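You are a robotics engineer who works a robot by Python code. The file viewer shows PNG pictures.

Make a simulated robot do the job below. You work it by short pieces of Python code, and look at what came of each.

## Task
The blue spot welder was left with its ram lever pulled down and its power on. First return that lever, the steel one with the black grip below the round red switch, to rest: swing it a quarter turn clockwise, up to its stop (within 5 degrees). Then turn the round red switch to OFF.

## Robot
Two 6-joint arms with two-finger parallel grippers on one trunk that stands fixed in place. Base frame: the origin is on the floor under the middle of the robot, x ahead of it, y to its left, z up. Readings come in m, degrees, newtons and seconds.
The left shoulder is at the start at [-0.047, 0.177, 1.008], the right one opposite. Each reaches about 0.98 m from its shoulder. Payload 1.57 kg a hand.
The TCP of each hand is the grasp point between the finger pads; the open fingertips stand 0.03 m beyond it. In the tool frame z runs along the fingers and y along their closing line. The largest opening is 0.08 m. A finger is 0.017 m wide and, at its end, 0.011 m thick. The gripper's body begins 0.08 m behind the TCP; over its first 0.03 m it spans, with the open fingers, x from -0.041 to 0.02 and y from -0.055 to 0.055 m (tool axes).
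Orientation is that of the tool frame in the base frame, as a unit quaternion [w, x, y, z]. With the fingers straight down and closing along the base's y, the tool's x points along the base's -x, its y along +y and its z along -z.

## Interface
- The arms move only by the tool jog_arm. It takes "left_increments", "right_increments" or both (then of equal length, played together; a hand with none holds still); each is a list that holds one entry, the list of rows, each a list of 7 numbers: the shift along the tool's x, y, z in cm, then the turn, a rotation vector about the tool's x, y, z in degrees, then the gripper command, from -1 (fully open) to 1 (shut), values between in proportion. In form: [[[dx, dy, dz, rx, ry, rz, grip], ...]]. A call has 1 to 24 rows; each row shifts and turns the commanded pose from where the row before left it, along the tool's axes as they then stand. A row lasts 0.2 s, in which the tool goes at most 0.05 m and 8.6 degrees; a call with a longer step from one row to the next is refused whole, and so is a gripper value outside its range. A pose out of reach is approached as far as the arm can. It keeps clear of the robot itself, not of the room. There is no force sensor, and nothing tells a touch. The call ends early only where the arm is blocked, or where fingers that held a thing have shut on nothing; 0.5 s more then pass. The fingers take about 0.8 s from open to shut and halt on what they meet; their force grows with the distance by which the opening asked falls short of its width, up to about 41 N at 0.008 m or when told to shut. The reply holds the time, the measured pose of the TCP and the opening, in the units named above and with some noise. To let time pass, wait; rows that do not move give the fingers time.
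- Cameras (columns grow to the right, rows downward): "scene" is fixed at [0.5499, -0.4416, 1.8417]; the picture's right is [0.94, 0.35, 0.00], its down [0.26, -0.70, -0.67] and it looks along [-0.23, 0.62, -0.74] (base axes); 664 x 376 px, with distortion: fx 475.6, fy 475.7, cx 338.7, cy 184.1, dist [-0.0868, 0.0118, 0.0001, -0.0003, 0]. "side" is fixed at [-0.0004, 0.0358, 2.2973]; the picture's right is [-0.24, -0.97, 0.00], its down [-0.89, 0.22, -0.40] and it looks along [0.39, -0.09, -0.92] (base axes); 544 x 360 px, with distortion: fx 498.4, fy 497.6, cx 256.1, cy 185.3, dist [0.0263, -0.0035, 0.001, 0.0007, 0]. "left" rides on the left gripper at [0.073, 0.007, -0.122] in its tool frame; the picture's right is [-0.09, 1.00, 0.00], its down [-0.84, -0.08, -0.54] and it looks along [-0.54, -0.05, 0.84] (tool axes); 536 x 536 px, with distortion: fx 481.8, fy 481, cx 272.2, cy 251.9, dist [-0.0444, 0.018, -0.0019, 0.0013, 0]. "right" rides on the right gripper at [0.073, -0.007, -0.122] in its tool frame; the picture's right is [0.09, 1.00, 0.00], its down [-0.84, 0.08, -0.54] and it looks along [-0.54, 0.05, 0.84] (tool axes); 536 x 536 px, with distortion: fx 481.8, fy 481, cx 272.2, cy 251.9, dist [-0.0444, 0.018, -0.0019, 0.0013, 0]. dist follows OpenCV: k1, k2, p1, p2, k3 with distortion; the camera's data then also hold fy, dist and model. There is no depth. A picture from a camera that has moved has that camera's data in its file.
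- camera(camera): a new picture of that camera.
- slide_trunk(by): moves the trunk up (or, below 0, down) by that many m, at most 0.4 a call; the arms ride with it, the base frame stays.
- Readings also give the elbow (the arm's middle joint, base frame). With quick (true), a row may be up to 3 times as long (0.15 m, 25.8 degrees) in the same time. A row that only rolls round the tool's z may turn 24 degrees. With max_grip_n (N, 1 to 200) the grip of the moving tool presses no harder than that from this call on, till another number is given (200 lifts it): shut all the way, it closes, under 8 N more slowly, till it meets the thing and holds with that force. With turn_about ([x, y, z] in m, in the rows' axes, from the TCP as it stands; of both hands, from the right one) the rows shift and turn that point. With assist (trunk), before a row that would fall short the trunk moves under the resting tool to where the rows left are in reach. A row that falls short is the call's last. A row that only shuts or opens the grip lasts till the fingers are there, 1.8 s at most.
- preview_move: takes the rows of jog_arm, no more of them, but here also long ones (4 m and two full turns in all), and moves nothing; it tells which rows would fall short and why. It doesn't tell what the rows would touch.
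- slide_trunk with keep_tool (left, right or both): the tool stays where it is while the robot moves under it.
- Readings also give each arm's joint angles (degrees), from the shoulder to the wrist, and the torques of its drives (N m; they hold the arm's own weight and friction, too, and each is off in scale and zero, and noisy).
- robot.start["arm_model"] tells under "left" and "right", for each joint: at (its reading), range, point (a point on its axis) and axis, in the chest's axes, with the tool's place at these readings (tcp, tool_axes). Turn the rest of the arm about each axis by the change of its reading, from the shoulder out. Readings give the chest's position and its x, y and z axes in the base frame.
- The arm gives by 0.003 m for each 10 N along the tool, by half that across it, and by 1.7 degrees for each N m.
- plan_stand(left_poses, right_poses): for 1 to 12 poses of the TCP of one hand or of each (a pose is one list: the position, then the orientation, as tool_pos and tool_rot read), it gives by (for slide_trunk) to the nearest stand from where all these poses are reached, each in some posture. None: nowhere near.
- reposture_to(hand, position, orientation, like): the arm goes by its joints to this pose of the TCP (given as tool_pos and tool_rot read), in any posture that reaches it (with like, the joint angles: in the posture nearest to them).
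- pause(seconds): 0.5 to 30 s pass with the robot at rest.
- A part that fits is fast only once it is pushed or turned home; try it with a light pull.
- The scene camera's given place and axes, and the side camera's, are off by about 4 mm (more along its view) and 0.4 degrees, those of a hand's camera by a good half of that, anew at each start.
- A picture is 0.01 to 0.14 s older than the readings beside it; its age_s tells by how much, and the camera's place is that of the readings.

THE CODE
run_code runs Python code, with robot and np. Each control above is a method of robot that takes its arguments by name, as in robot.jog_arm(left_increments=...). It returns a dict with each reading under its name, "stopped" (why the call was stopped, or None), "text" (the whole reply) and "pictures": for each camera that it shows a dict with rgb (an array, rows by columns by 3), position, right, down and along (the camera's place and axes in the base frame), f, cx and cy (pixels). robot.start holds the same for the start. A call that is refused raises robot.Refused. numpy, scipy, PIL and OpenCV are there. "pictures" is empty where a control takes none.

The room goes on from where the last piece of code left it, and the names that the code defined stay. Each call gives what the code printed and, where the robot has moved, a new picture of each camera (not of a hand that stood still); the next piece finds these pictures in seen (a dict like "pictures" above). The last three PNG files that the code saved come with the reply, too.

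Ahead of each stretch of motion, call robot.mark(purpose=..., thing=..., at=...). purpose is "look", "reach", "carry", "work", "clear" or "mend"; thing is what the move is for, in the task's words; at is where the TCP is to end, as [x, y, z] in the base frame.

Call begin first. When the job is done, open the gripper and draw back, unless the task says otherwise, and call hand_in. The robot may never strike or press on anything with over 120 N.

Request:
begin()

```text
The code runs in /workdir/runs/start0.
time: 0.0
left_tool_pos: [0.3328, 0.1135, 1.3591]
left_tool_rot: [-0.001, 0.001, 1.0, 0.0]
left_grip_width: 0.0799
left_joint angles: [-11.7, 9.0, 0.0, 29.3, -1.5, 82.8, 11.9]
left_joint torques: [-1.9, -8.18, -0.21, -7.26, 0.11, 0.03, -0.13]
left_elbow: [0.0481, 0.165, 1.3387]
right_tool_pos: [0.3062, -0.1694, 1.3594]
right_tool_rot: [0.0, 0.0, 1.0, -0.001]
right_grip_width: 0.0797
right_joint angles: [-1.2, 1.6, 0.0, 31.9, -0.2, 82.6, 1.2]
right_joint torques: [-0.33, -9.96, 0.17, -6.17, -0.03, -0.01, -0.08]
right_elbow: [0.0063, -0.1727, 1.3493]
trunk travel left (down, up): [-0.289, 0.039]
chest position: [-0.0764, 0.0004, 1.012]
chest axes: [[0.9918, 0.0004, -0.1278], [-0.0004, 1.0, 0.0], [0.1278, 0.0001, 0.9918]]
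at 0 s; pictures: scene, right, left, side
```

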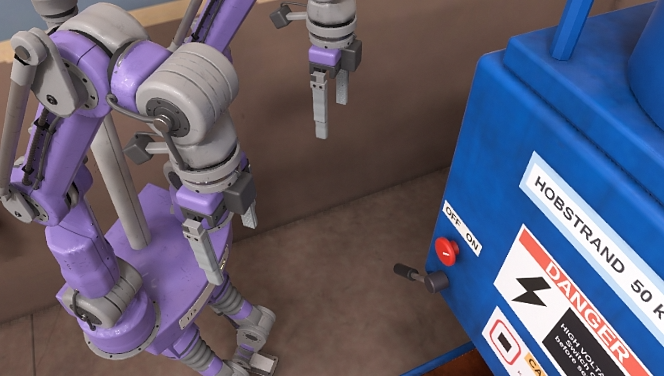

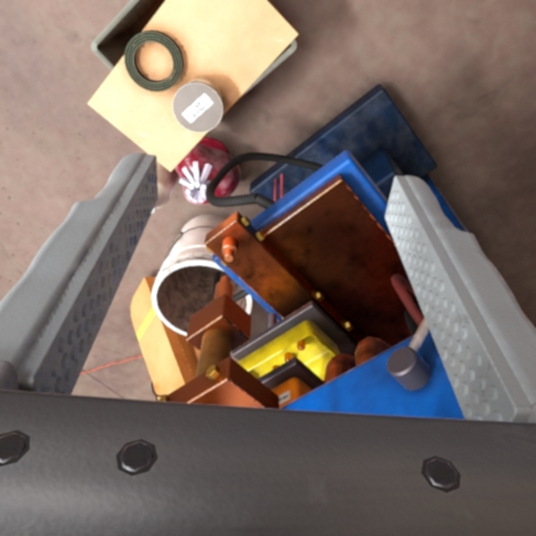

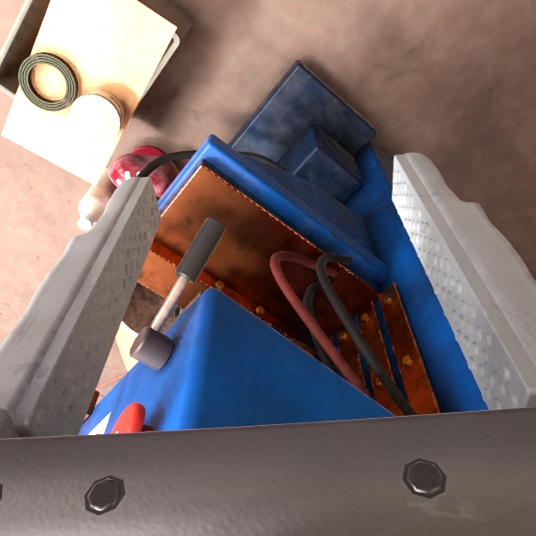

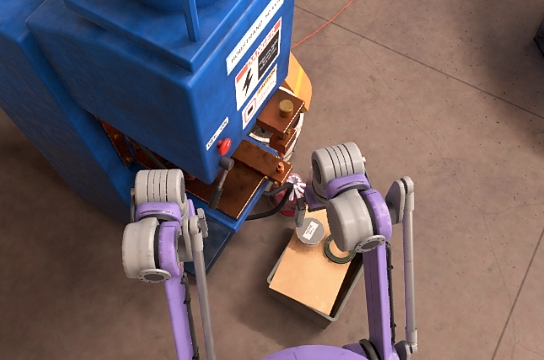

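```python
import cv2, json
from PIL import Image
S=robot.start
print(S.keys())
for k,p in S['pictures'].items():
    print(k,{a:(b if a!='rgb' else b.shape) for a,b in p.items()})
print(S['arm_model'])
def crop(p,box,s,name):
    im=Image.fromarray(p['rgb']).crop(box); im=im.resize((im.width*s,im.height*s),Image.BICUBIC); im.save(name)
P=S['pictures']
crop(P['scene'],(380,185,510,315),8,'a.png')
crop(P['side'],(180,105,290,215),9,'b.png')
crop(P['left'],(70,195,310,445),4,'c.png')
```

```text
dict_keys(['stopped', 'text', 'time', 'left_tool_pos', 'left_tool_rot', 'left_grip_width', 'left_joint angles', 'left_joint torques', 'left_elbow', 'right_tool_pos', 'right_tool_rot', 'right_grip_width', 'right_joint angles', 'right_joint torques', 'right_elbow', 'trunk travel left (down, up)', 'chest position', 'chest axes', 'pictures', 'arm_model'])
scene {'position': array([ 0.5499, -0.4416,  1.8417]), 'right': array([0.9368, 0.35  , 0.    ]), 'down': array([ 0.2607, -0.6978, -0.6672]), 'along': array([-0.2335,  0.625 , -0.7449]), 'f': 475.6, 'cx': 338.7, 'cy': 184.1, 'fy': 475.7, 'dist': array([-0.0868,  0.0118,  0.0001, -0.0003,  0.    ]), 'model': 'radial', 'age_s': 0.022, 'rgb': (376, 664, 3)}
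right {'position': array([ 0.2323, -0.1799,  1.4818]), 'right': array([-0.094 ,  0.9956, -0.0011]), 'down': array([0.8362, 0.0795, 0.5426]), 'along': array([ 0.5403,  0.05  , -0.8399]), 'f': 481.8, 'cx': 272.2, 'cy': 251.9, 'fy': 481.0, 'dist': array([-0.0444,  0.018 , -0.0019,  0.0013,  0.    ]), 'model': 'radial', 'age_s': 0.025, 'rgb': (536, 536, 3)}
left {'position': array([0.2576, 0.1202, 1.4802]), 'right': array([ 9.180e-02,  9.957e-01, -6.000e-04]), 'down': array([ 0.8372, -0.0768,  0.5415]), 'along': array([ 0.5391, -0.0503, -0.8407]), 'f': 481.8, 'cx': 272.2, 'cy': 251.9, 'fy': 481.0, 'dist': array([-0.0444,  0.018 , -0.0019,  0.0013,  0.    ]), 'model': 'radial', 'age_s': 0.027, 'rgb': (536, 536, 3)}
side {'position': array([-4.0000e-04,  3.5800e-02,  2.2973e+00]), 'right': array([-0.2369, -0.9715,  0.    ]), 'down': array([-0.8908,  0.2172, -0.3991]), 'along': array([ 0.3878, -0.0946, -0.9169]), 'f': 498.4, 'cx': 256.1, 'cy': 185.3, 'fy': 497.6, 'dist': array([ 0.0263, -0.0035,  0.001 ,  0.0007,  0.    ]), 'model': 'radial', 'age_s': 0.03, 'rgb': (360, 544, 3)}
{'left': {'at': [-11.75, 9.0, 0.0, 29.3, -1.51, 82.81, 11.87], 'range': [[-129.0, 129.0], [-52.0, 84.0], [0.0, 0.0], [28.0, 167.0], [-164.0, 164.0], [-115.0, 115.0], [-172.0, 172.0]], 'point': [[0.03, 0.1766, -0.1619], [0.03, 0.1766, 0.0], [0.0458, 0.1733, 0.1017], [0.0826, 0.1656, 0.339], [0.2344, 0.1341, 0.6152], [0.3323, 0.1137, 0.6152], [0.3406, 0.1137, 0.5508]], 'axis': [[0.0, 0.0, 1.0], [0.0, 0.0, 0.0], [0.0, 0.0, 0.0], [0.0, 0.0, 0.0], [-0.9791, 0.2036, 0.0], [0.2035, 0.9787, 0.0263], [-0.1279, -0.0001, 0.9918]], 'slides': [False, False, False, False, False, False, False], 'tcp': [0.3604, 0.1137, 0.3971], 'tool_axes': [[-0.9918, -0.0004, -0.1279], [-0.0004, 1.0, 0.0], [0.1279, 0.0001, -0.9918]]},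 'right': {'at': [-1.22, 1.6, 0.0, 31.9, -0.16, 82.64, 1.21], 'range': [[-129.0, 129.0], [-52.0, 84.0], [0.0, 0.0], [28.0, 167.0], [-164.0, 164.0], [-115.0, 115.0], [-172.0, 172.0]], 'point': [[0.03, -0.1766, -0.1619], [0.03, -0.1766, 0.0], [0.0329, -0.1765, 0.1029], [0.0396, -0.1764, 0.3431], [0.207, -0.1728, 0.612], [0.307, -0.1707, 0.612], [0.3153, -0.1707, 0.5475]], 'axis': [[0.0, 0.0, -1.0], [0.0, 0.0, 0.0], [0.0, 0.0, 0.0], [0.0, 0.0, 0.0], [0.9998, 0.0213, 0.0], [-0.0213, 0.9998, -0.0029], [0.128, -0.0001, -0.9918]], 'slides': [False, False, False, False, False, False, False], 'tcp': [0.3351, -0.1707, 0.3938], 'tool_axes': [[-0.9918, -0.0004, -0.128], [-0.0004, 1.0, -0.0002], [0.128, -0.0001, -0.9918]]}}
at 0 s; pictures: a.png, b.png, c.png
```

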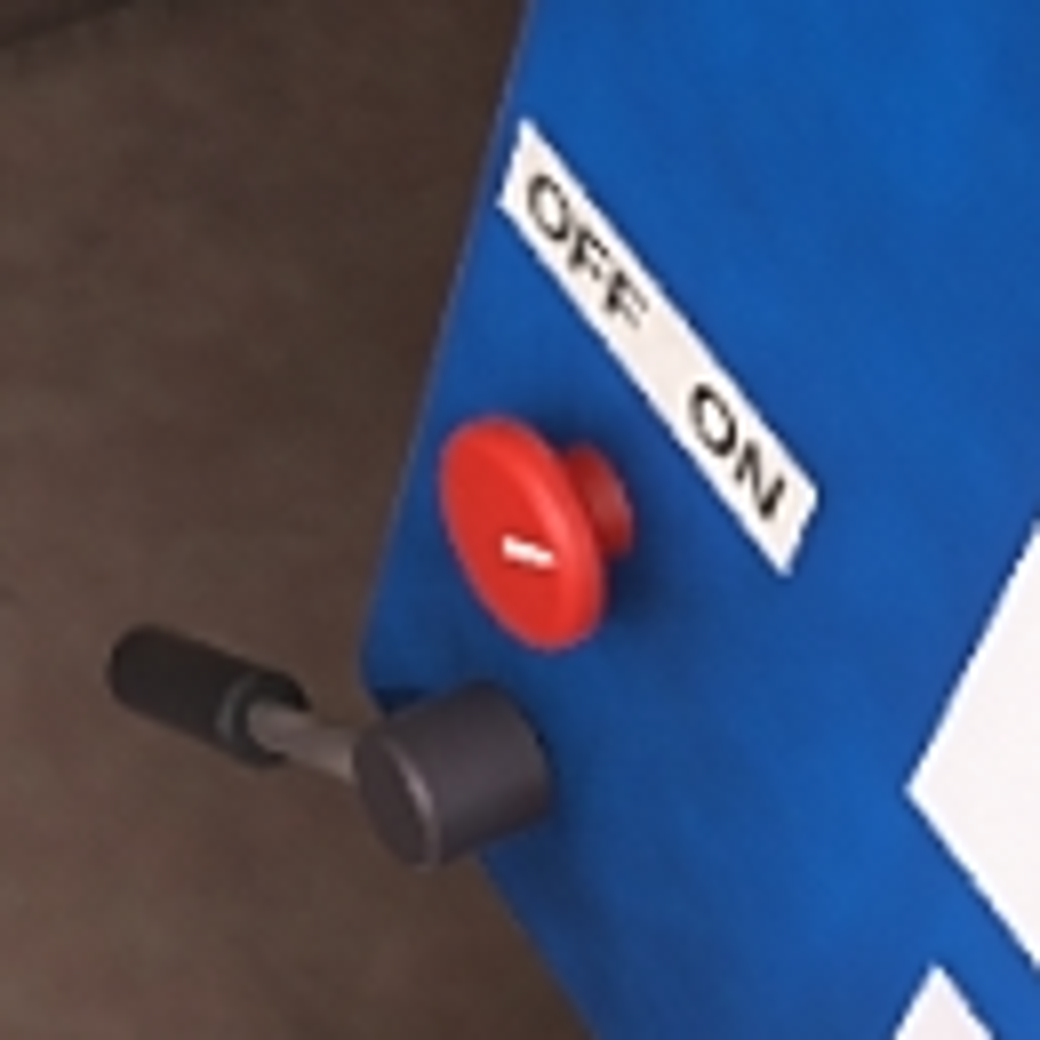

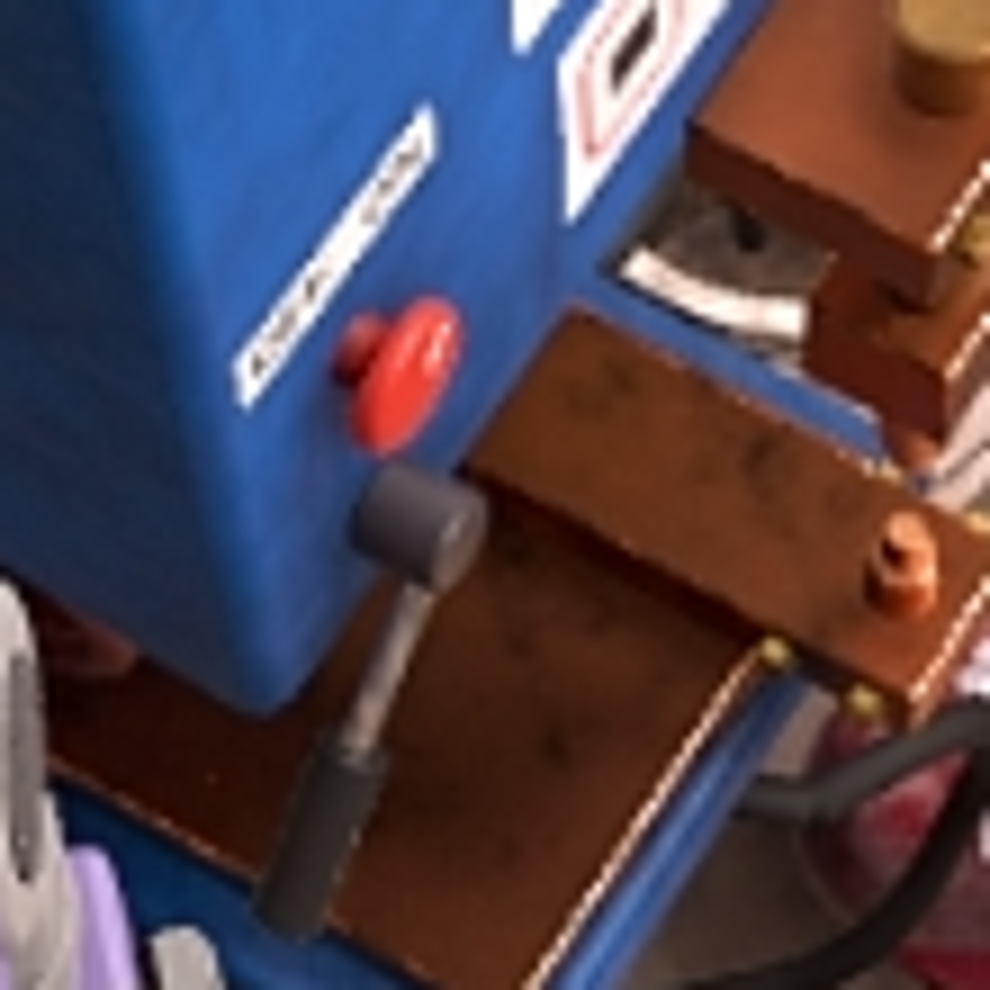

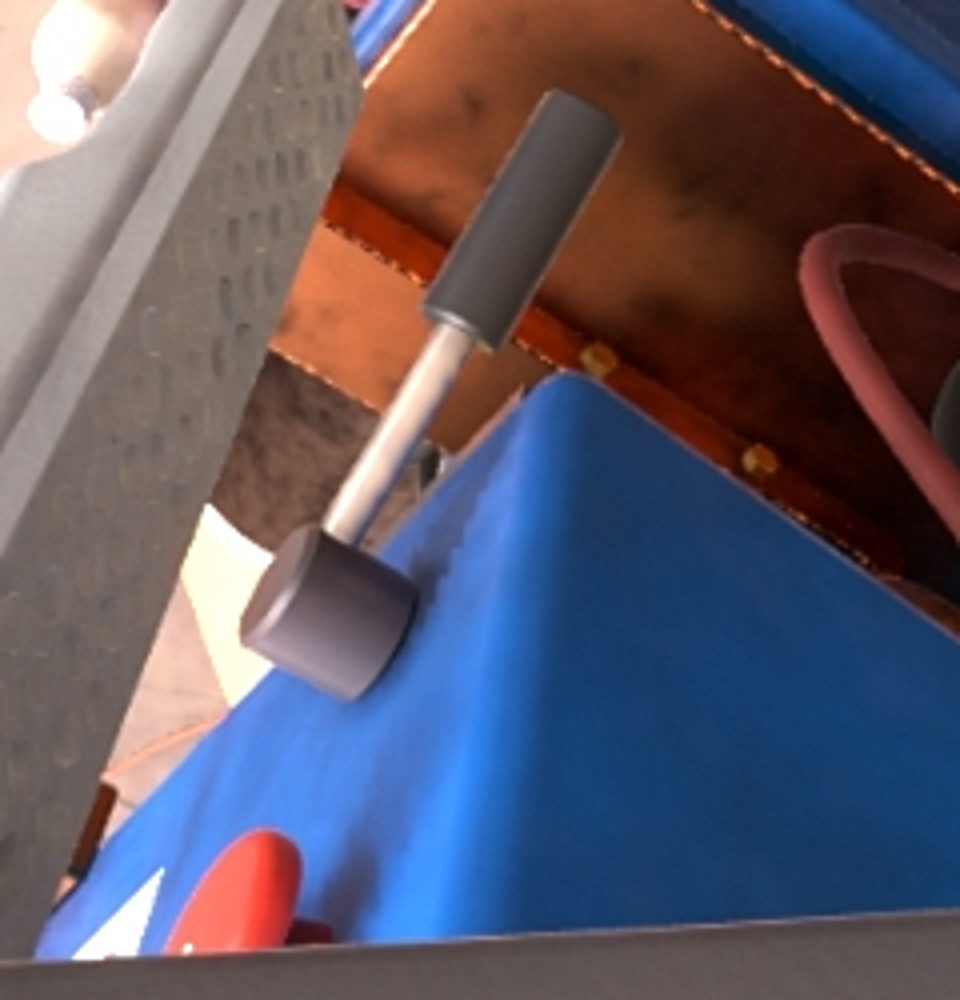

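```python
from scipy.spatial.transform import Rotation as Rot
from scipy.optimize import least_squares
np.set_printoptions(precision=4,suppress=True)
def Kof(p): return np.array([[p['f'],0,p['cx']],[0,p['fy'],p['cy']],[0,0,1.]])
def Rof(p): return np.array([p['right'],p['down'],p['along']])
def ray(p,uv):
    n=cv2.undistortPoints(np.array([[uv]],float),Kof(p),np.array(p['dist'],float))[0,0]
    d=Rof(p).T@np.array([n[0],n[1],1]); return np.array(p['position']),d/np.linalg.norm(d)
def proj(p,X):
    X=np.atleast_2d(X); Xc=(X-p['position'])@Rof(p).T
    x=Xc[:,0]/Xc[:,2]; y=Xc[:,1]/Xc[:,2]; k1,k2,p1,p2,k3=p['dist']; r2=x*x+y*y
    g=1+k1*r2+k2*r2*r2+k3*r2**3
    xd=x*g+2*p1*x*y+p2*(r2+2*x*x); yd=y*g+p1*(r2+2*y*y)+2*p2*x*y
    return np.c_[p['f']*xd+p['cx'],p['fy']*yd+p['cy']]
def tri(obs):
    A=np.zeros((3,3));b=np.zeros(3)
    for p,uv in obs:
        o,d=ray(p,uv);M=np.eye(3)-np.outer(d,d);A+=M;b+=M@o
    X=np.linalg.solve(A,b)
    return X,[np.round(proj(p,X)[0]-uv,1) for p,uv in obs]
def un(box,s): return lambda x,y:(box[0]+(x+.5)/s-.5,box[1]+(y+.5)/s-.5)
a=un((380,185),8);b=un((180,105),9);c=un((70,195),4)
sc,sd,lf,rt=P['scene'],P['side'],P['left'],P['right']
print('hub face',tri([(sc,a(392,797)),(sd,b(460,540)),(lf,c(275,585))]))
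print('grip end',tri([(sc,a(135,668)),(sd,b(288,918)),(lf,c(585,112))]))
print('grip start',tri([(sc,a(265,718)),(sd,b(355,755)),(lf,c(462,325))]))
print('knob face',tri([(sc,a(512,540)),(sd,b(415,378))]))
print('label TL',tri([(sc,a(525,120)),(sd,b(233,368))]))
print('label BL',tri([(sc,a(499,203)),(sd,b(244,409))]))
print('label TR',tri([(sc,a(818,493)),(sd,b(430,104))]))
print('label BR',tri([(sc,a(787,575)),(sd,b(437,152))]))
crop(P['scene'],(400,100,664,376),4,'a.png')
crop(P['side'],(180,0,320,180),6,'b.png')
crop(P['right'],(330,270,480,430),6,'c.png')
```

```text
hub face (array([ 0.5488, -0.0288,  1.1631]), [array([-1.2,  1.6]), array([-1.2,  0.7]), array([-1. ,  3.5])])
grip end (array([0.4843, 0.0417, 1.0714]), [array([-0.5,  0.9]), array([-1.3,  1.1]), array([-2.2,  3.1])])
grip start (array([0.5163, 0.0125, 1.1111]), [array([-1.9,  1.4]), array([-1.4, -0. ]), array([-0.8,  2.3])])
knob face (array([ 0.5562, -0.0243,  1.2565]), [array([-1.6,  0.7]), array([-0.7, -0.8])])
label TL (array([0.538 , 0.0224, 1.3165]), [array([-1.8,  0.8]), array([-0.8, -1. ])])
label BL (array([0.5376, 0.0215, 1.2939]), [array([-1.4,  0.6]), array([-0.7, -0.8])])
label TR (array([ 0.6011, -0.041 ,  1.3166]), [array([-2.3,  1. ]), array([-0.9, -1.2])])
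label BR (array([ 0.6013, -0.0415,  1.2925]), [array([-2.3,  0.9]), array([-0.9, -1.1])])
at 0 s; pictures: a.png, b.png, c.png
```

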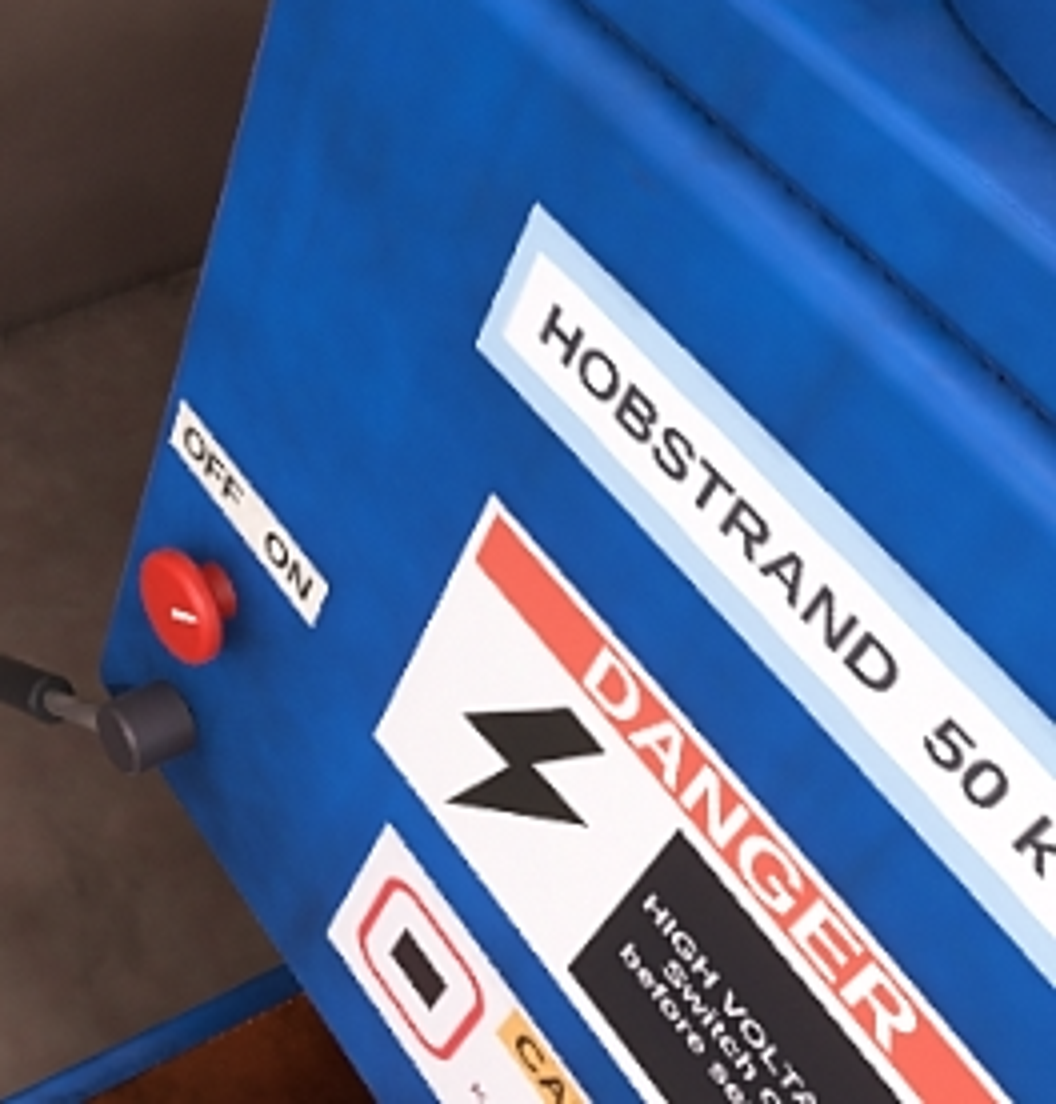

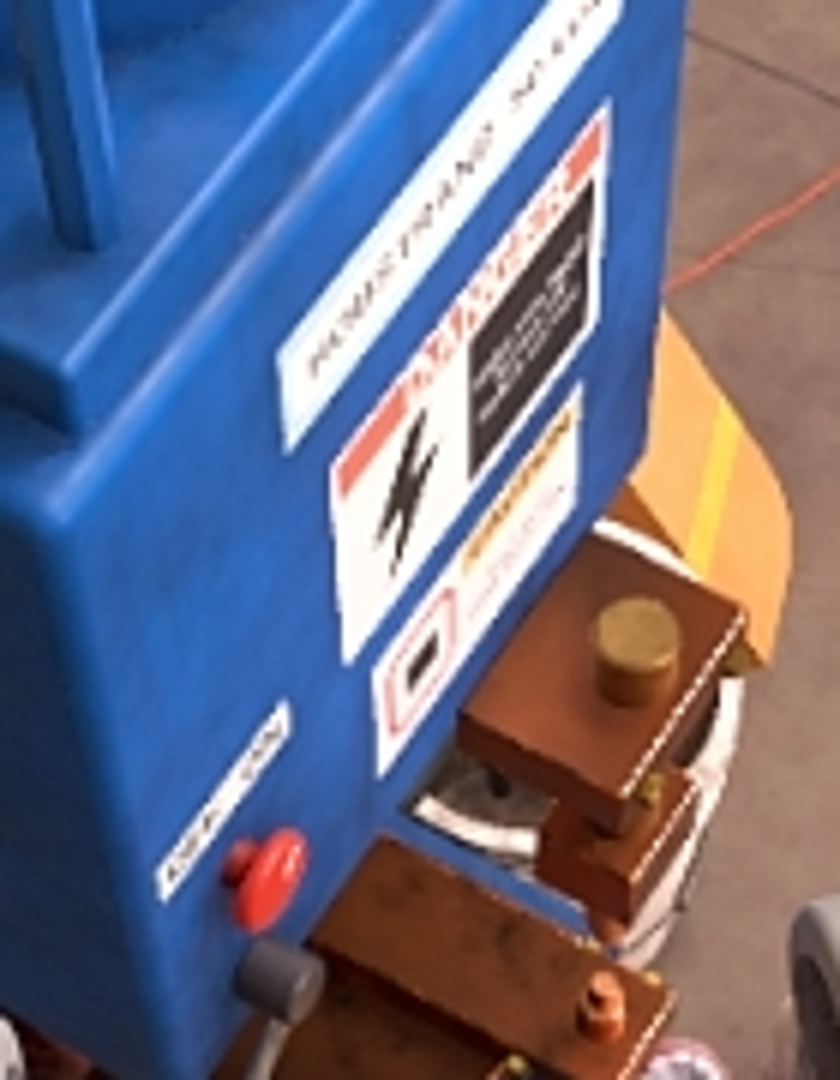

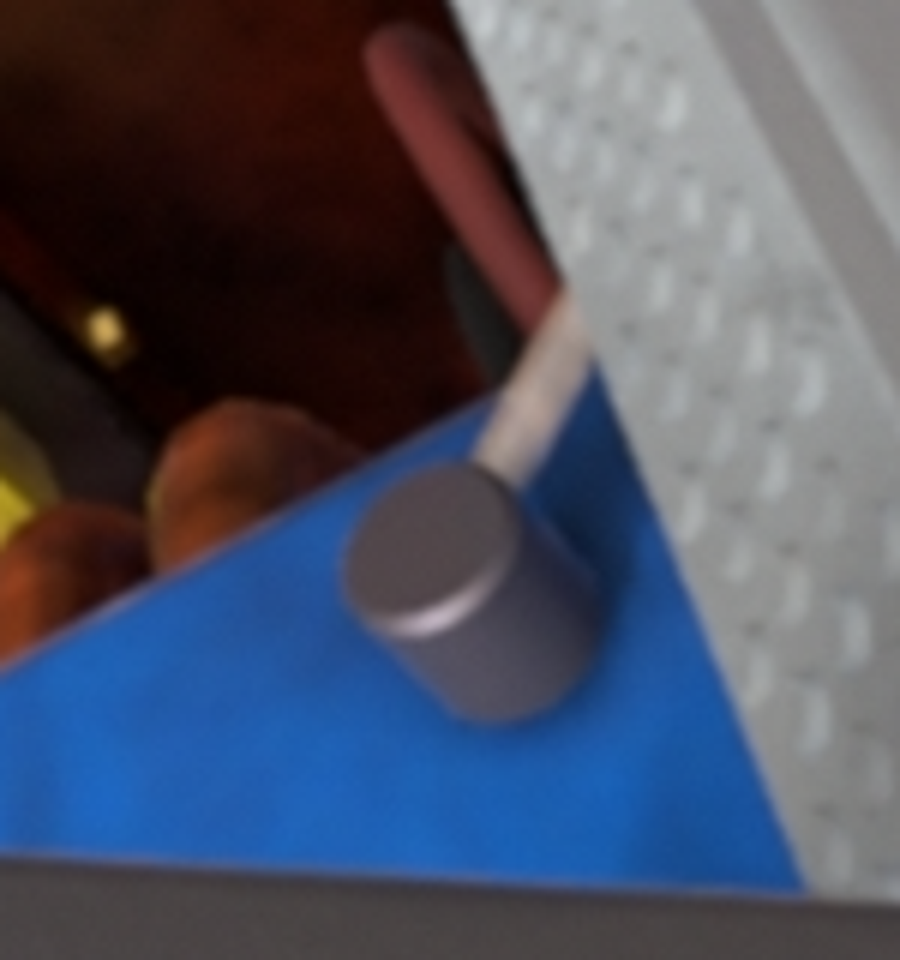

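```python
a2=un((400,100),4);b2=un((180,0),6);r2=un((330,270),6)
pts={}
for n,(u,v) in dict(hTL=((538,202),(277,358)),hBL=((476,345),(289,455)),dTL=((493,492),(329,459)),dBL=((374,735),(346,667)),cTL=((388,823),(372,673)),cBL=((327,933),(381,779))).items():
    pts[n]=tri([(sc,a2(*u)),(sd,b2(*v))]);print(n,pts[n])
print('hub',tri([(sc,a(392,797)),(sd,b(460,540)),(lf,c(275,585)),(rt,r2(432,547))]))
print('hub LR',tri([(lf,c(275,585)),(rt,r2(432,547))]))
def onz(p,uv,z):
    o,d=ray(p,uv);return o+d*(z-o[2])/d[2]
def yaw(p,u,v,z=1.3):
    d=onz(p,v,z)-onz(p,u,z);return np.degrees(np.arctan2(d[1],d[0]))
print(yaw(sd,b2(329,459),b2(610,98)),yaw(sd,b2(346,667),b2(598,322)),yaw(sc,a2(538,202),a2(1056,718)),yaw(sc,a2(493,492),a2(1056,1087)))
print(yaw(rt,r2(0,668),r2(490,398),1.1), yaw(lf,c(600,380),c(955,635),1.1))
print('upper horn', onz(sd,b2(622,797),1.05), onz(sd,b2(460,712),1.05))
```

```text
hTL (array([ 0.6128, -0.0506,  1.5068]), [array([-4. ,  1.8]), array([-1.1, -2. ])])
hBL (array([ 0.6125, -0.0519,  1.4534]), [array([-3.1,  1.3]), array([-1. , -1.5])])
dTL (array([ 0.6309, -0.0696,  1.4181]), [array([-1.5,  0.6]), array([-0.5, -0.7])])
dBL (array([ 0.6296, -0.07  ,  1.2832]), [array([-1.8,  0.7]), array([-0.7, -0.9])])
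cTL (array([ 0.6437, -0.0827,  1.2525]), [array([-2.1,  0.8]), array([-0.8, -1. ])])
cBL (array([ 0.6428, -0.0842,  1.1669]), [array([-1.8,  0.7]), array([-0.7, -0.9])])
hub (array([ 0.5488, -0.0289,  1.1621]), [array([-1.3,  2. ]), array([-1.2,  0.9]), array([-0.8,  2.8]), array([0.3, 1.5])])
hub LR (array([ 0.5485, -0.0287,  1.1597]), [array([-0.1,  0.7]), array([ 0. , -0.6])])
-45.8677594645232 -45.11522110288665 -44.87326414477422 -41.67206376954163
135.38552781917326 41.07559462653618
upper horn [ 0.6693 -0.2075  1.05  ] [ 0.7334 -0.1436  1.05  ]
at 0 s; pictures: none, as the robot has not moved
```

```python
Z=np.array([0,0,1.]);N=np.array([1,1,0])/2**.5;U=np.array([1,-1,0])/2**.5
def q2R(q): return Rot.from_quat([q[1],q[2],q[3],q[0]]).as_matrix()
def R2q(R):
    q=Rot.from_matrix(R).as_quat();return [q[3],q[0],q[1],q[2]]
def dirn(phi): # clock angle from up, clockwise as seen from the front
    t=np.radians(phi);return np.sin(t)*U+np.cos(t)*Z
def Rtool(phi):
    x=dirn(phi);return np.c_[x,np.cross(N,x),N]
def unz(X): return np.array([X@U,X@N,X[2]])
def rows_from(p0,R0,poses):
    rows=[]
    for p,R,g in poses:
        d=R0.T@(p-p0)*100; r=np.degrees(Rot.from_matrix(R0.T@R).as_rotvec())
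        rows.append([float(v) for v in (*d,*r,g)]);p0,R0=p,R
    return rows
H=np.array([0.5486,-0.0288,1.160])
print(unz(H))
poses=[]
for phi in (225,270,315):
    poses.append(list(H+0.105*dirn(phi)-0.008*N)+R2q(Rtool(phi)))
poses.append(list(H+0.105*dirn(225)-0.08*N)+R2q(Rtool(225)))
Kn=np.array([0.556,-0.024,1.254])
for phi in (315,225):
    poses.append(list(Kn-0.016*N)+R2q(Rtool(phi)))
print(robot.plan_stand(right_poses=[[float(v) for v in p] for p in poses])['text'])
p0=np.array(S['right_tool_pos']);R0=q2R(S['right_tool_rot'])
pre=H+0.105*dirn(225)-0.07*N
print(pre,np.degrees(Rot.from_matrix(R0.T@Rtool(225)).magnitude()))
def slerp(Ra,Rb,t): return Ra@Rot.from_rotvec(t*Rot.from_matrix(Ra.T@Rb).as_rotvec()).as_matrix()
pl=[(p0+(pre-p0)*t,slerp(R0,Rtool(225),t),-1) for t in np.linspace(0,1,11)[1:]]
pl+=[(H+0.105*dirn(f)-0.008*N,Rtool(f),-1) for f in (225,240,255,270,285,300,315)]
pl+=[(H+0.105*dirn(315)-0.06*N,Rtool(315),-1),(Kn-0.06*N,Rtool(315),-1),(Kn-0.016*N,Rtool(315),-1),(Kn-0.016*N,Rtool(225),-1)]
print(robot.preview_move(right_increments=[rows_from(p0,R0,pl)])['text'])
crop(P['scene'],(110,20,380,300),4,'a.png')
```

```text
[0.4083 0.3676 1.16  ]
by: 0.0
[ 0.4466 -0.0258  1.0858] 90.08105706232496
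every row is in reach
at 0 s; pictures: scene, side, a.png
```

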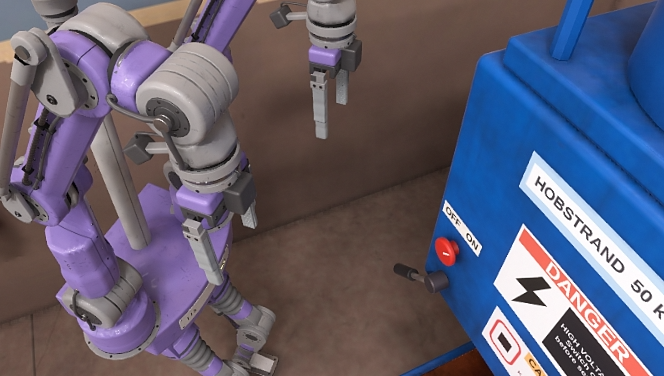

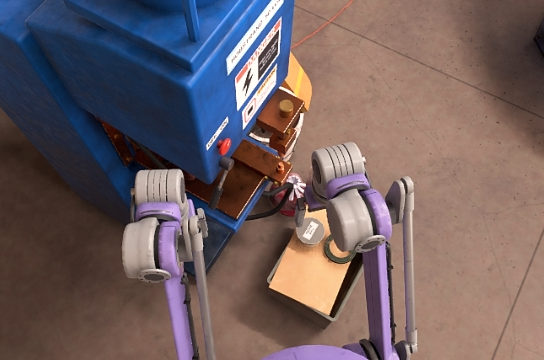

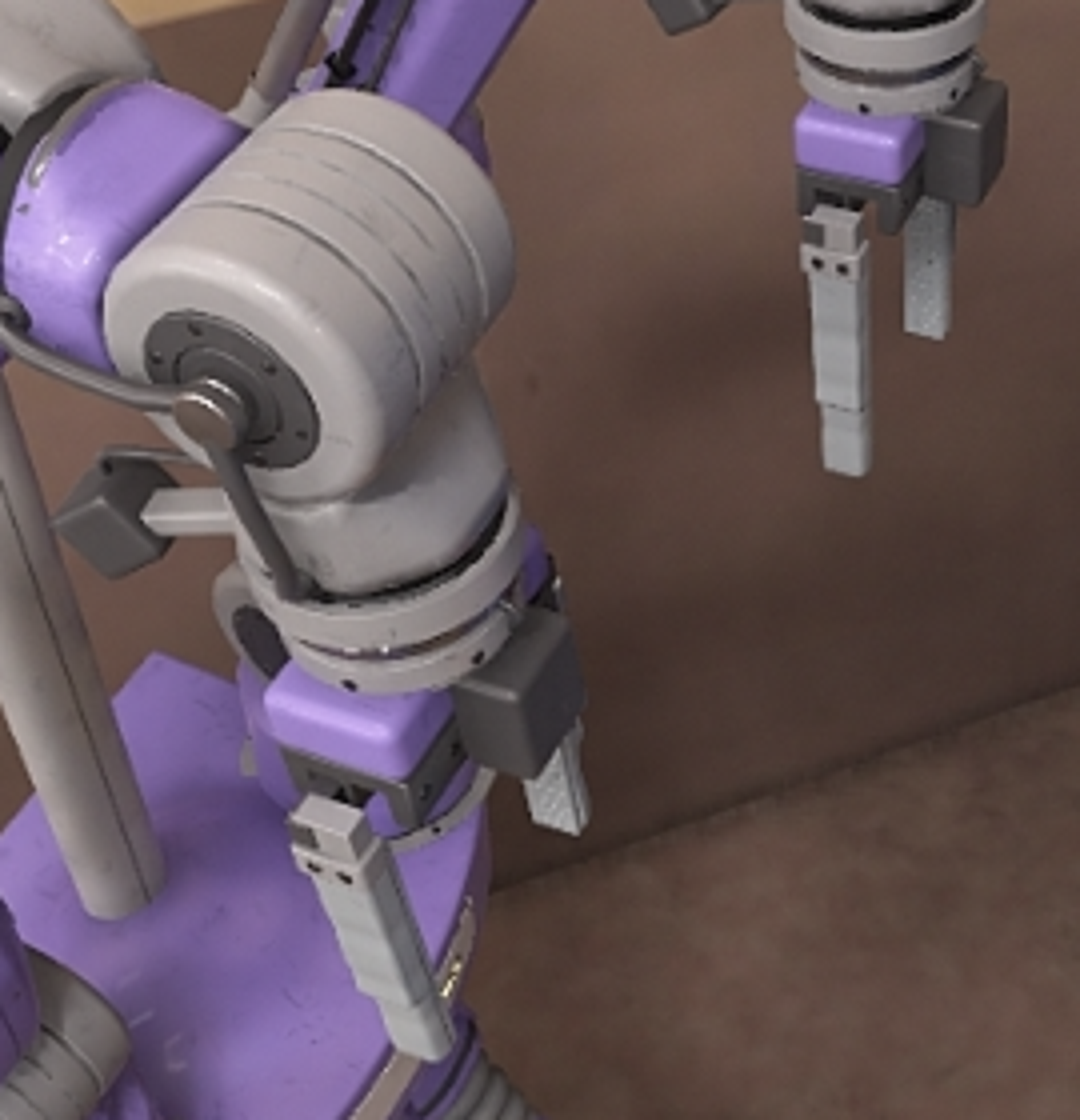

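```python
def G(w): return float(1-2*w/0.08)
def prof(n,ramp=2):
    v=np.ones(n)
    for i in range(ramp):
        v[i]=min(v[i],(i+1)/(ramp+1));v[-1-i]=min(v[-1-i],(i+1)/(ramp+1))
    return np.cumsum(v)/v.sum()
cur=dict(p=p0,R=R0,g=-1)
def go(pl,**kw):
    r=robot.jog_arm(right_increments=[rows_from(cur['p'],cur['R'],pl)],**kw)
    cur.update(p=pl[-1][0],R=pl[-1][1],g=pl[-1][2])
    pm=np.array(r['right_tool_pos']);Rm=q2R(r['right_tool_rot'])
    print(r['text']);print('err mm',(pm-cur['p'])*1000,'deg',np.degrees(Rot.from_matrix(cur['R'].T@Rm).as_rotvec()))
    return r
robot.mark(purpose='reach',thing='ram lever (black grip)',at=[float(v) for v in H+0.105*dirn(225)-0.008*N])
pl=[(p0+(pre-p0)*t-0.03*N*np.sin(np.pi*t),slerp(R0,Rtool(225),t),-1+(G(0.055)+1)*min(1,t*2)) for t in prof(14)]
r1=go(pl)
```

```text
time: 3.2
left_tool_pos: [0.3332, 0.1135, 1.3591]
left_tool_rot: [-0.001, 0.001, 1.0, 0.0]
left_grip_width: 0.0799
left_joint angles: [-11.7, 9.0, 0.0, 29.3, -1.5, 82.8, 11.9]
left_joint torques: [-1.58, -7.94, -0.09, -7.78, 0.18, 0.15, -0.08]
left_elbow: [0.0481, 0.165, 1.3387]
right_tool_pos: [0.447, -0.0266, 1.0847]
right_tool_rot: [0.499, 0.003, 0.707, 0.501]
right_grip_width: 0.055
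right_joint angles: [0.9, 0.1, 0.0, 134.8, 97.3, 46.2, -54.9]
right_joint torques: [-0.17, -10.82, 0.21, -7.3, 0.54, 0.24, 0.0]
right_elbow: [-0.0044, -0.1757, 1.3468]
right joints allow a turn about the tool's z of: [220.0, -110.0]
trunk travel left (down, up): [-0.289, 0.039]
chest position: [-0.0761, 0.0004, 1.012]
chest axes: [[0.9918, 0.0, -0.1281], [0.0, 1.0, 0.0], [0.1281, 0.0, 0.9918]]
err mm [ 0.3975 -0.8025 -1.0538] deg [ 0.0847 -0.097   0.3577]
at 3 s; pictures: scene, right, side
```

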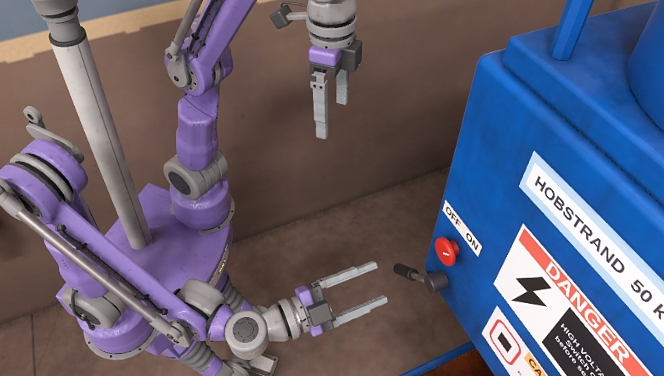

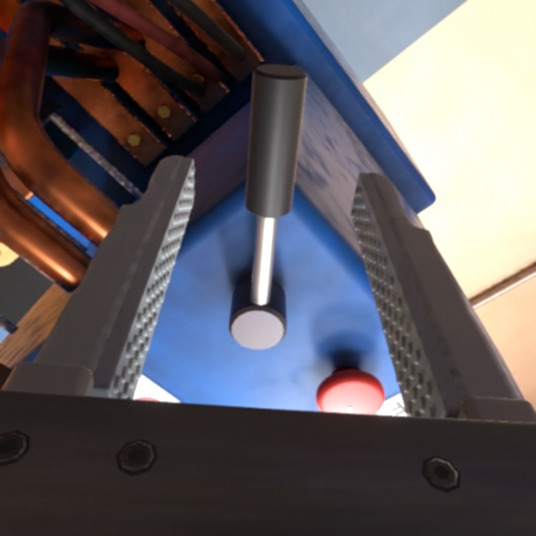

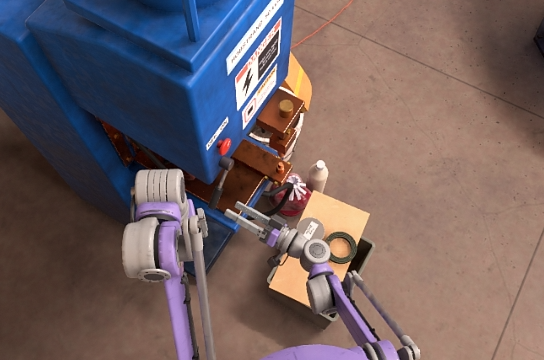

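```python
P1=dict(seen); h1=P1['right']
crop(h1,(200,50,400,420),3,'a.png')
crop(h1,(215,260,395,420),6,'b.png')
crop(P1['scene'],(330,225,470,325),8,'c.png')
print({k:v for k,v in h1.items() if k!='rgb'})
print(proj(h1,H),proj(h1,Kn))
```

```text
{'position': array([ 0.3279, -0.0791,  1.0296]), 'right': array([-0.5389,  0.543 ,  0.644 ]), 'down': array([-0.0028, -0.7657,  0.6432]), 'along': array([0.8423, 0.3449, 0.4141]), 'f': 481.8, 'cx': 272.2, 'cy': 251.9, 'fy': 481.0, 'dist': array([-0.0444,  0.018 , -0.0019,  0.0013,  0.    ]), 'model': 'radial', 'age_s': 0.016}
[[257.9315 335.3529]] [[353.3622 411.2721]]
at 3 s; pictures: a.png, b.png, c.png
```

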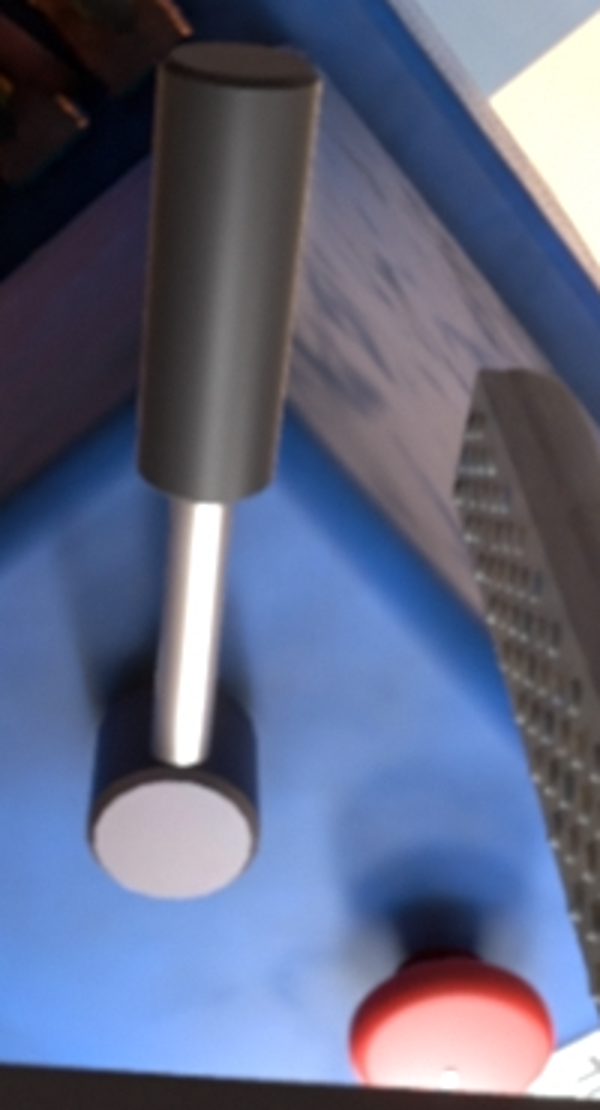

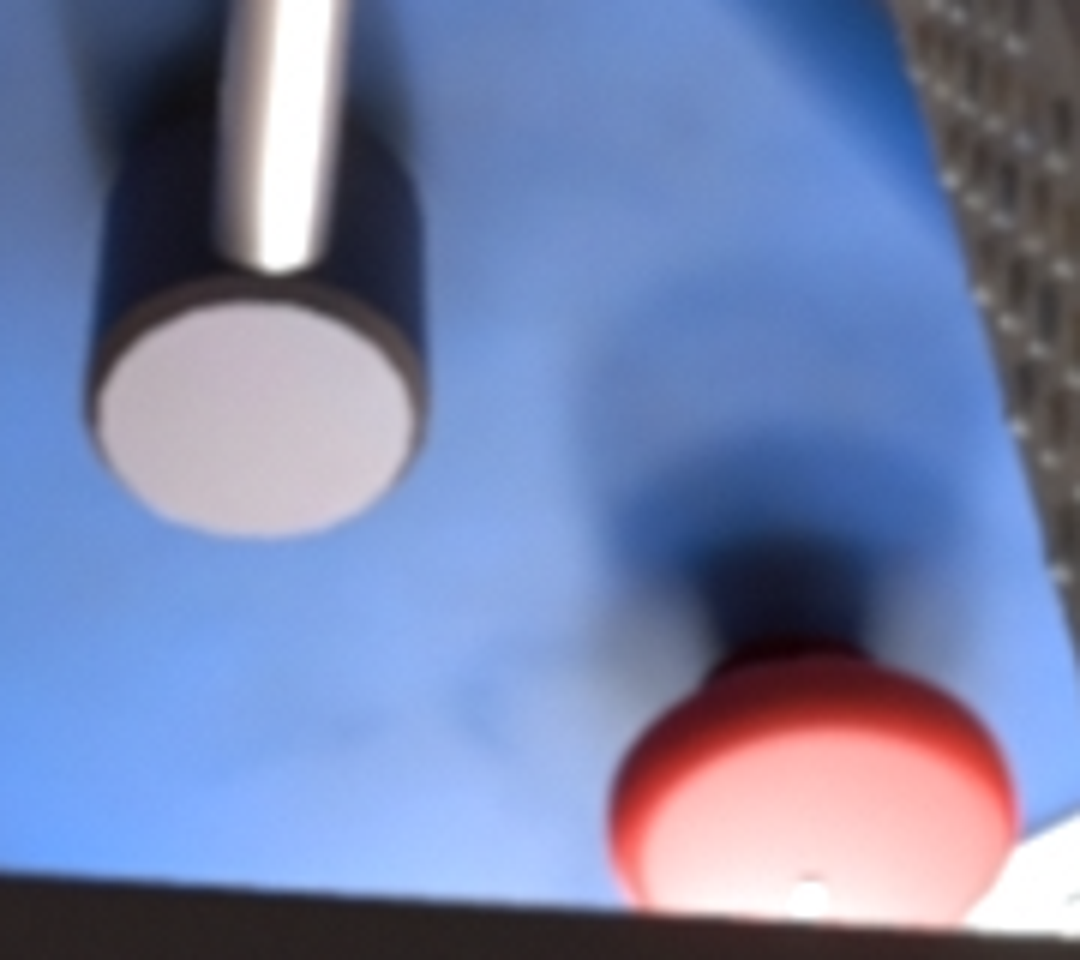

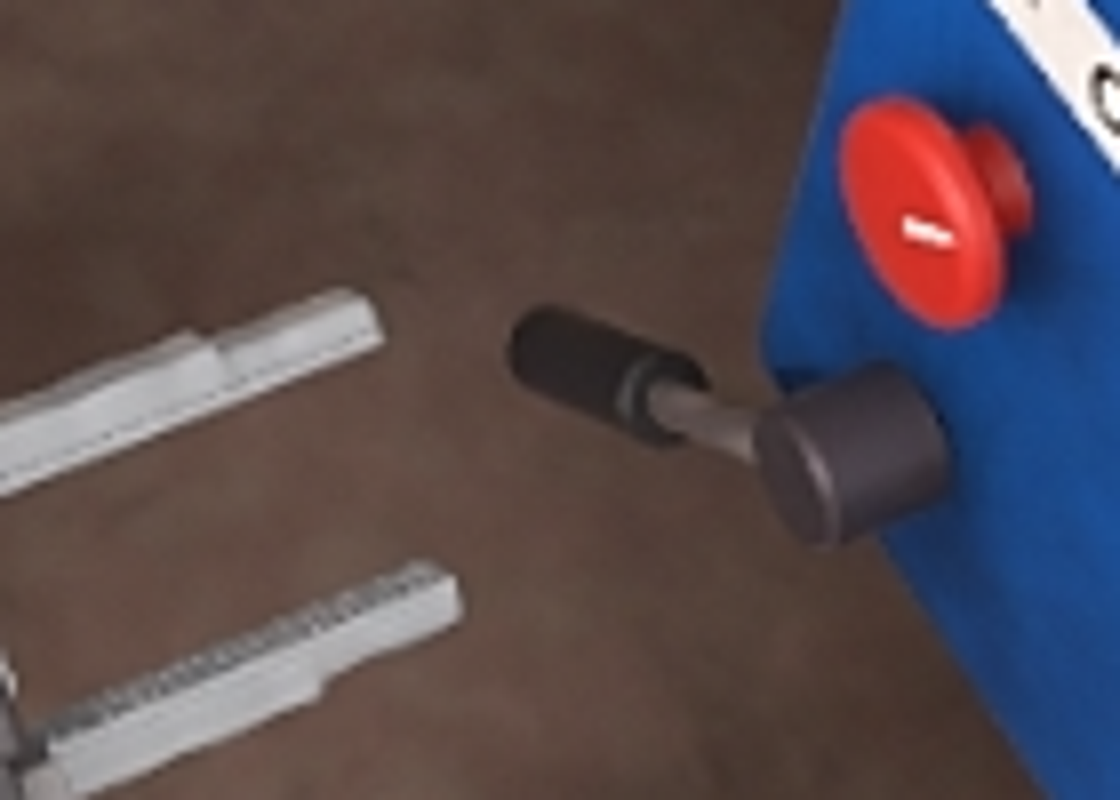

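```python
h_a=un((200,50),3);h_b=un((215,260),6)
views={'sc':(sc,'scene'),'sd':(sd,'side'),'lf':(lf,'left'),'rt':(rt,'right'),'h1':(h1,'right')}
obs={
'hub':{'sc':a(392,797),'sd':b(460,540),'lf':c(275,585),'rt':r2(430,545),'h1':h_b(256,419)},
'gend':{'sc':a(143,668),'sd':b(288,918),'lf':c(585,115),'h1':h_a(240,62)},
'gstart':{'sc':a(265,718),'sd':b(355,755),'lf':c(462,325),'h1':h_a(206,472)},
'knob':{'sc':a(523,532),'sd':b(408,376),'h1':h_b(813,826)},
'lTL':{'sc':a(525,120),'sd':b(233,368)},'lBL':{'sc':a(499,203),'sd':b(244,409)},
'lTR':{'sc':a(818,493),'sd':b(430,104)},'lBR':{'sc':a(787,575),'sd':b(437,152)},
}
for n,(u,v) in dict(hTL=((538,202),(277,358)),hBL=((476,345),(289,455)),dTL=((493,492),(329,459)),dBL=((374,735),(346,667)),cTL=((388,823),(372,673)),cBL=((327,933),(381,779))).items():
    obs[n]={'sc':a2(*u),'sd':b2(*v)}
cams=['scene','side','left','right']
def adj(p,d):
    R=Rof(p);Rn=Rot.from_rotvec(d[3:]).as_matrix().T@R
    q=dict(p);q.update(position=p['position']+R.T@d[:3],right=Rn[0],down=Rn[1],along=Rn[2]);return q
def BA(obs,known=[]):
    names=list(obs)
    X0=np.array([tri([(views[v][0],np.array(uv)) for v,uv in obs[n].items()])[0] for n in names])
    sig=np.array([[.003,.003,.005]+[np.radians(.3)]*3]*2+[[.0017,.0017,.0025]+[np.radians(.18)]*3]*2)
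    def f(x):
        D=x[:24].reshape(4,6);X=x[24:].reshape(-1,3)
        V={k:adj(p,D[cams.index(cn)]) for k,(p,cn) in views.items()}
        r=[(D/sig).ravel()]
        for n,Xi in zip(names,X):
            for v,uv in obs[n].items(): r.append((proj(V[v],Xi)[0]-uv)/(0.5 if v in('sc','sd') else 1.2))
        for v,Xk,uv,s in known: r.append((proj(V[v],Xk)[0]-uv)/s)
        return np.concatenate(r)
    s=least_squares(f,np.r_[np.zeros(24),X0.ravel()],x_scale=1e-3)
    D=s.x[:24].reshape(4,6);X=s.x[24:].reshape(-1,3)
    C=np.sqrt(np.diag(np.linalg.inv(s.jac.T@s.jac)))[24:].reshape(-1,3)
    print('cost',s.cost);print(D/sig)
    for n,Xi,ci in zip(names,X,C): print(n,Xi,'unz',unz(Xi),ci)
    return dict(zip(cams,D)),dict(zip(names,X))
D,X=BA(obs)
def overlay(p,box,s,name,lines):
    im=np.array(Image.fromarray(p['rgb']).crop(box).resize(((box[2]-box[0])*s,(box[3]-box[1])*s),Image.BICUBIC))
    for L in lines:
        uv=(proj(p,np.array(L))-box[:2]+.5)*s-.5
        cv2.polylines(im,[np.round(uv*16).astype(np.int32)],False,(0,255,0),1,cv2.LINE_AA,4)
    Image.fromarray(im).save(name)
def fingers(r,hand='right'):
    p=np.array(r[hand+'_tool_pos']);R=q2R(r[hand+'_tool_rot']);w=r[hand+'_grip_width']/2;L=[]
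    for s in(1,-1):
        cs=[(-.0085,w),(.0085,w),(.0085,w+.011),(-.0085,w+.011),(-.0085,w)]
        L.append([p+R@np.array([x,s*y,.03]) for x,y in cs])
        for x,y in cs[:4]: L.append([p+R@np.array([x,s*y,z]) for z in(.03,0)])
    return L
overlay(adj(h1,D['right']),(110,130,450,290),3,'a.png',fingers(r1))
overlay(adj(P1['scene'],D['scene']),(330,225,470,325),8,'b.png',fingers(r1))
overlay(adj(P1['side'],D['side']),(200,170,290,250),10,'c.png',fingers(r1))
```

```text
cost 12.300103813373719
[[-0.4921  0.4474  1.1558 -0.8732  0.2194 -0.4247]
 [-0.425  -0.215  -0.8271 -0.2578 -0.494  -0.4822]
 [ 0.3131  0.5757  0.0897 -0.4391  0.2447 -0.2467]
 [ 0.0651  0.4977 -0.4451 -0.1976  0.1173  0.1073]]
hub [ 0.5503 -0.0274  1.1597] unz [0.4085 0.3697 1.1597] [0.0014 0.0012 0.0016]
gend [0.4873 0.0435 1.0647] unz [0.3138 0.3753 1.0647] [0.0015 0.0014 0.0017]
gstart [0.5181 0.0132 1.1085] unz [0.357  0.3756 1.1085] [0.0015 0.0013 0.0016]
knob [ 0.5589 -0.0191  1.2493] unz [0.4086 0.3817 1.2493] [0.0014 0.0013 0.0018]
lTL [0.5393 0.0259 1.3089] unz [0.3631 0.3997 1.3089] [0.0015 0.0016 0.0022]
lBL [0.5389 0.0248 1.286 ] unz [0.3635 0.3986 1.286 ] [0.0015 0.0016 0.0022]
lTR [ 0.603  -0.0378  1.3097] unz [0.4531 0.3996 1.3097] [0.0016 0.0017 0.0023]
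lBR [ 0.6032 -0.0383  1.2854] unz [0.4536 0.3995 1.2854] [0.0016 0.0017 0.0023]
hTL [ 0.6145 -0.0474  1.5018] unz [0.468  0.401  1.5018] [0.0017 0.0018 0.0021]
hBL [ 0.614  -0.0488  1.448 ] unz [0.4687 0.3997 1.448 ] [0.0016 0.0017 0.0021]
dTL [ 0.6318 -0.0669  1.4121] unz [0.4941 0.3994 1.4121] [0.0016 0.0017 0.0022]
dBL [ 0.6314 -0.0671  1.2761] unz [0.4939 0.3991 1.2761] [0.0016 0.0017 0.0025]
cTL [ 0.6459 -0.0797  1.2453] unz [0.513  0.4004 1.2453] [0.0017 0.0017 0.0026]
cBL [ 0.6453 -0.081   1.1585] unz [0.5136 0.399  1.1585] [0.0018 0.0018 0.003 ]
at 3 s; pictures: a.png, b.png, c.png
```

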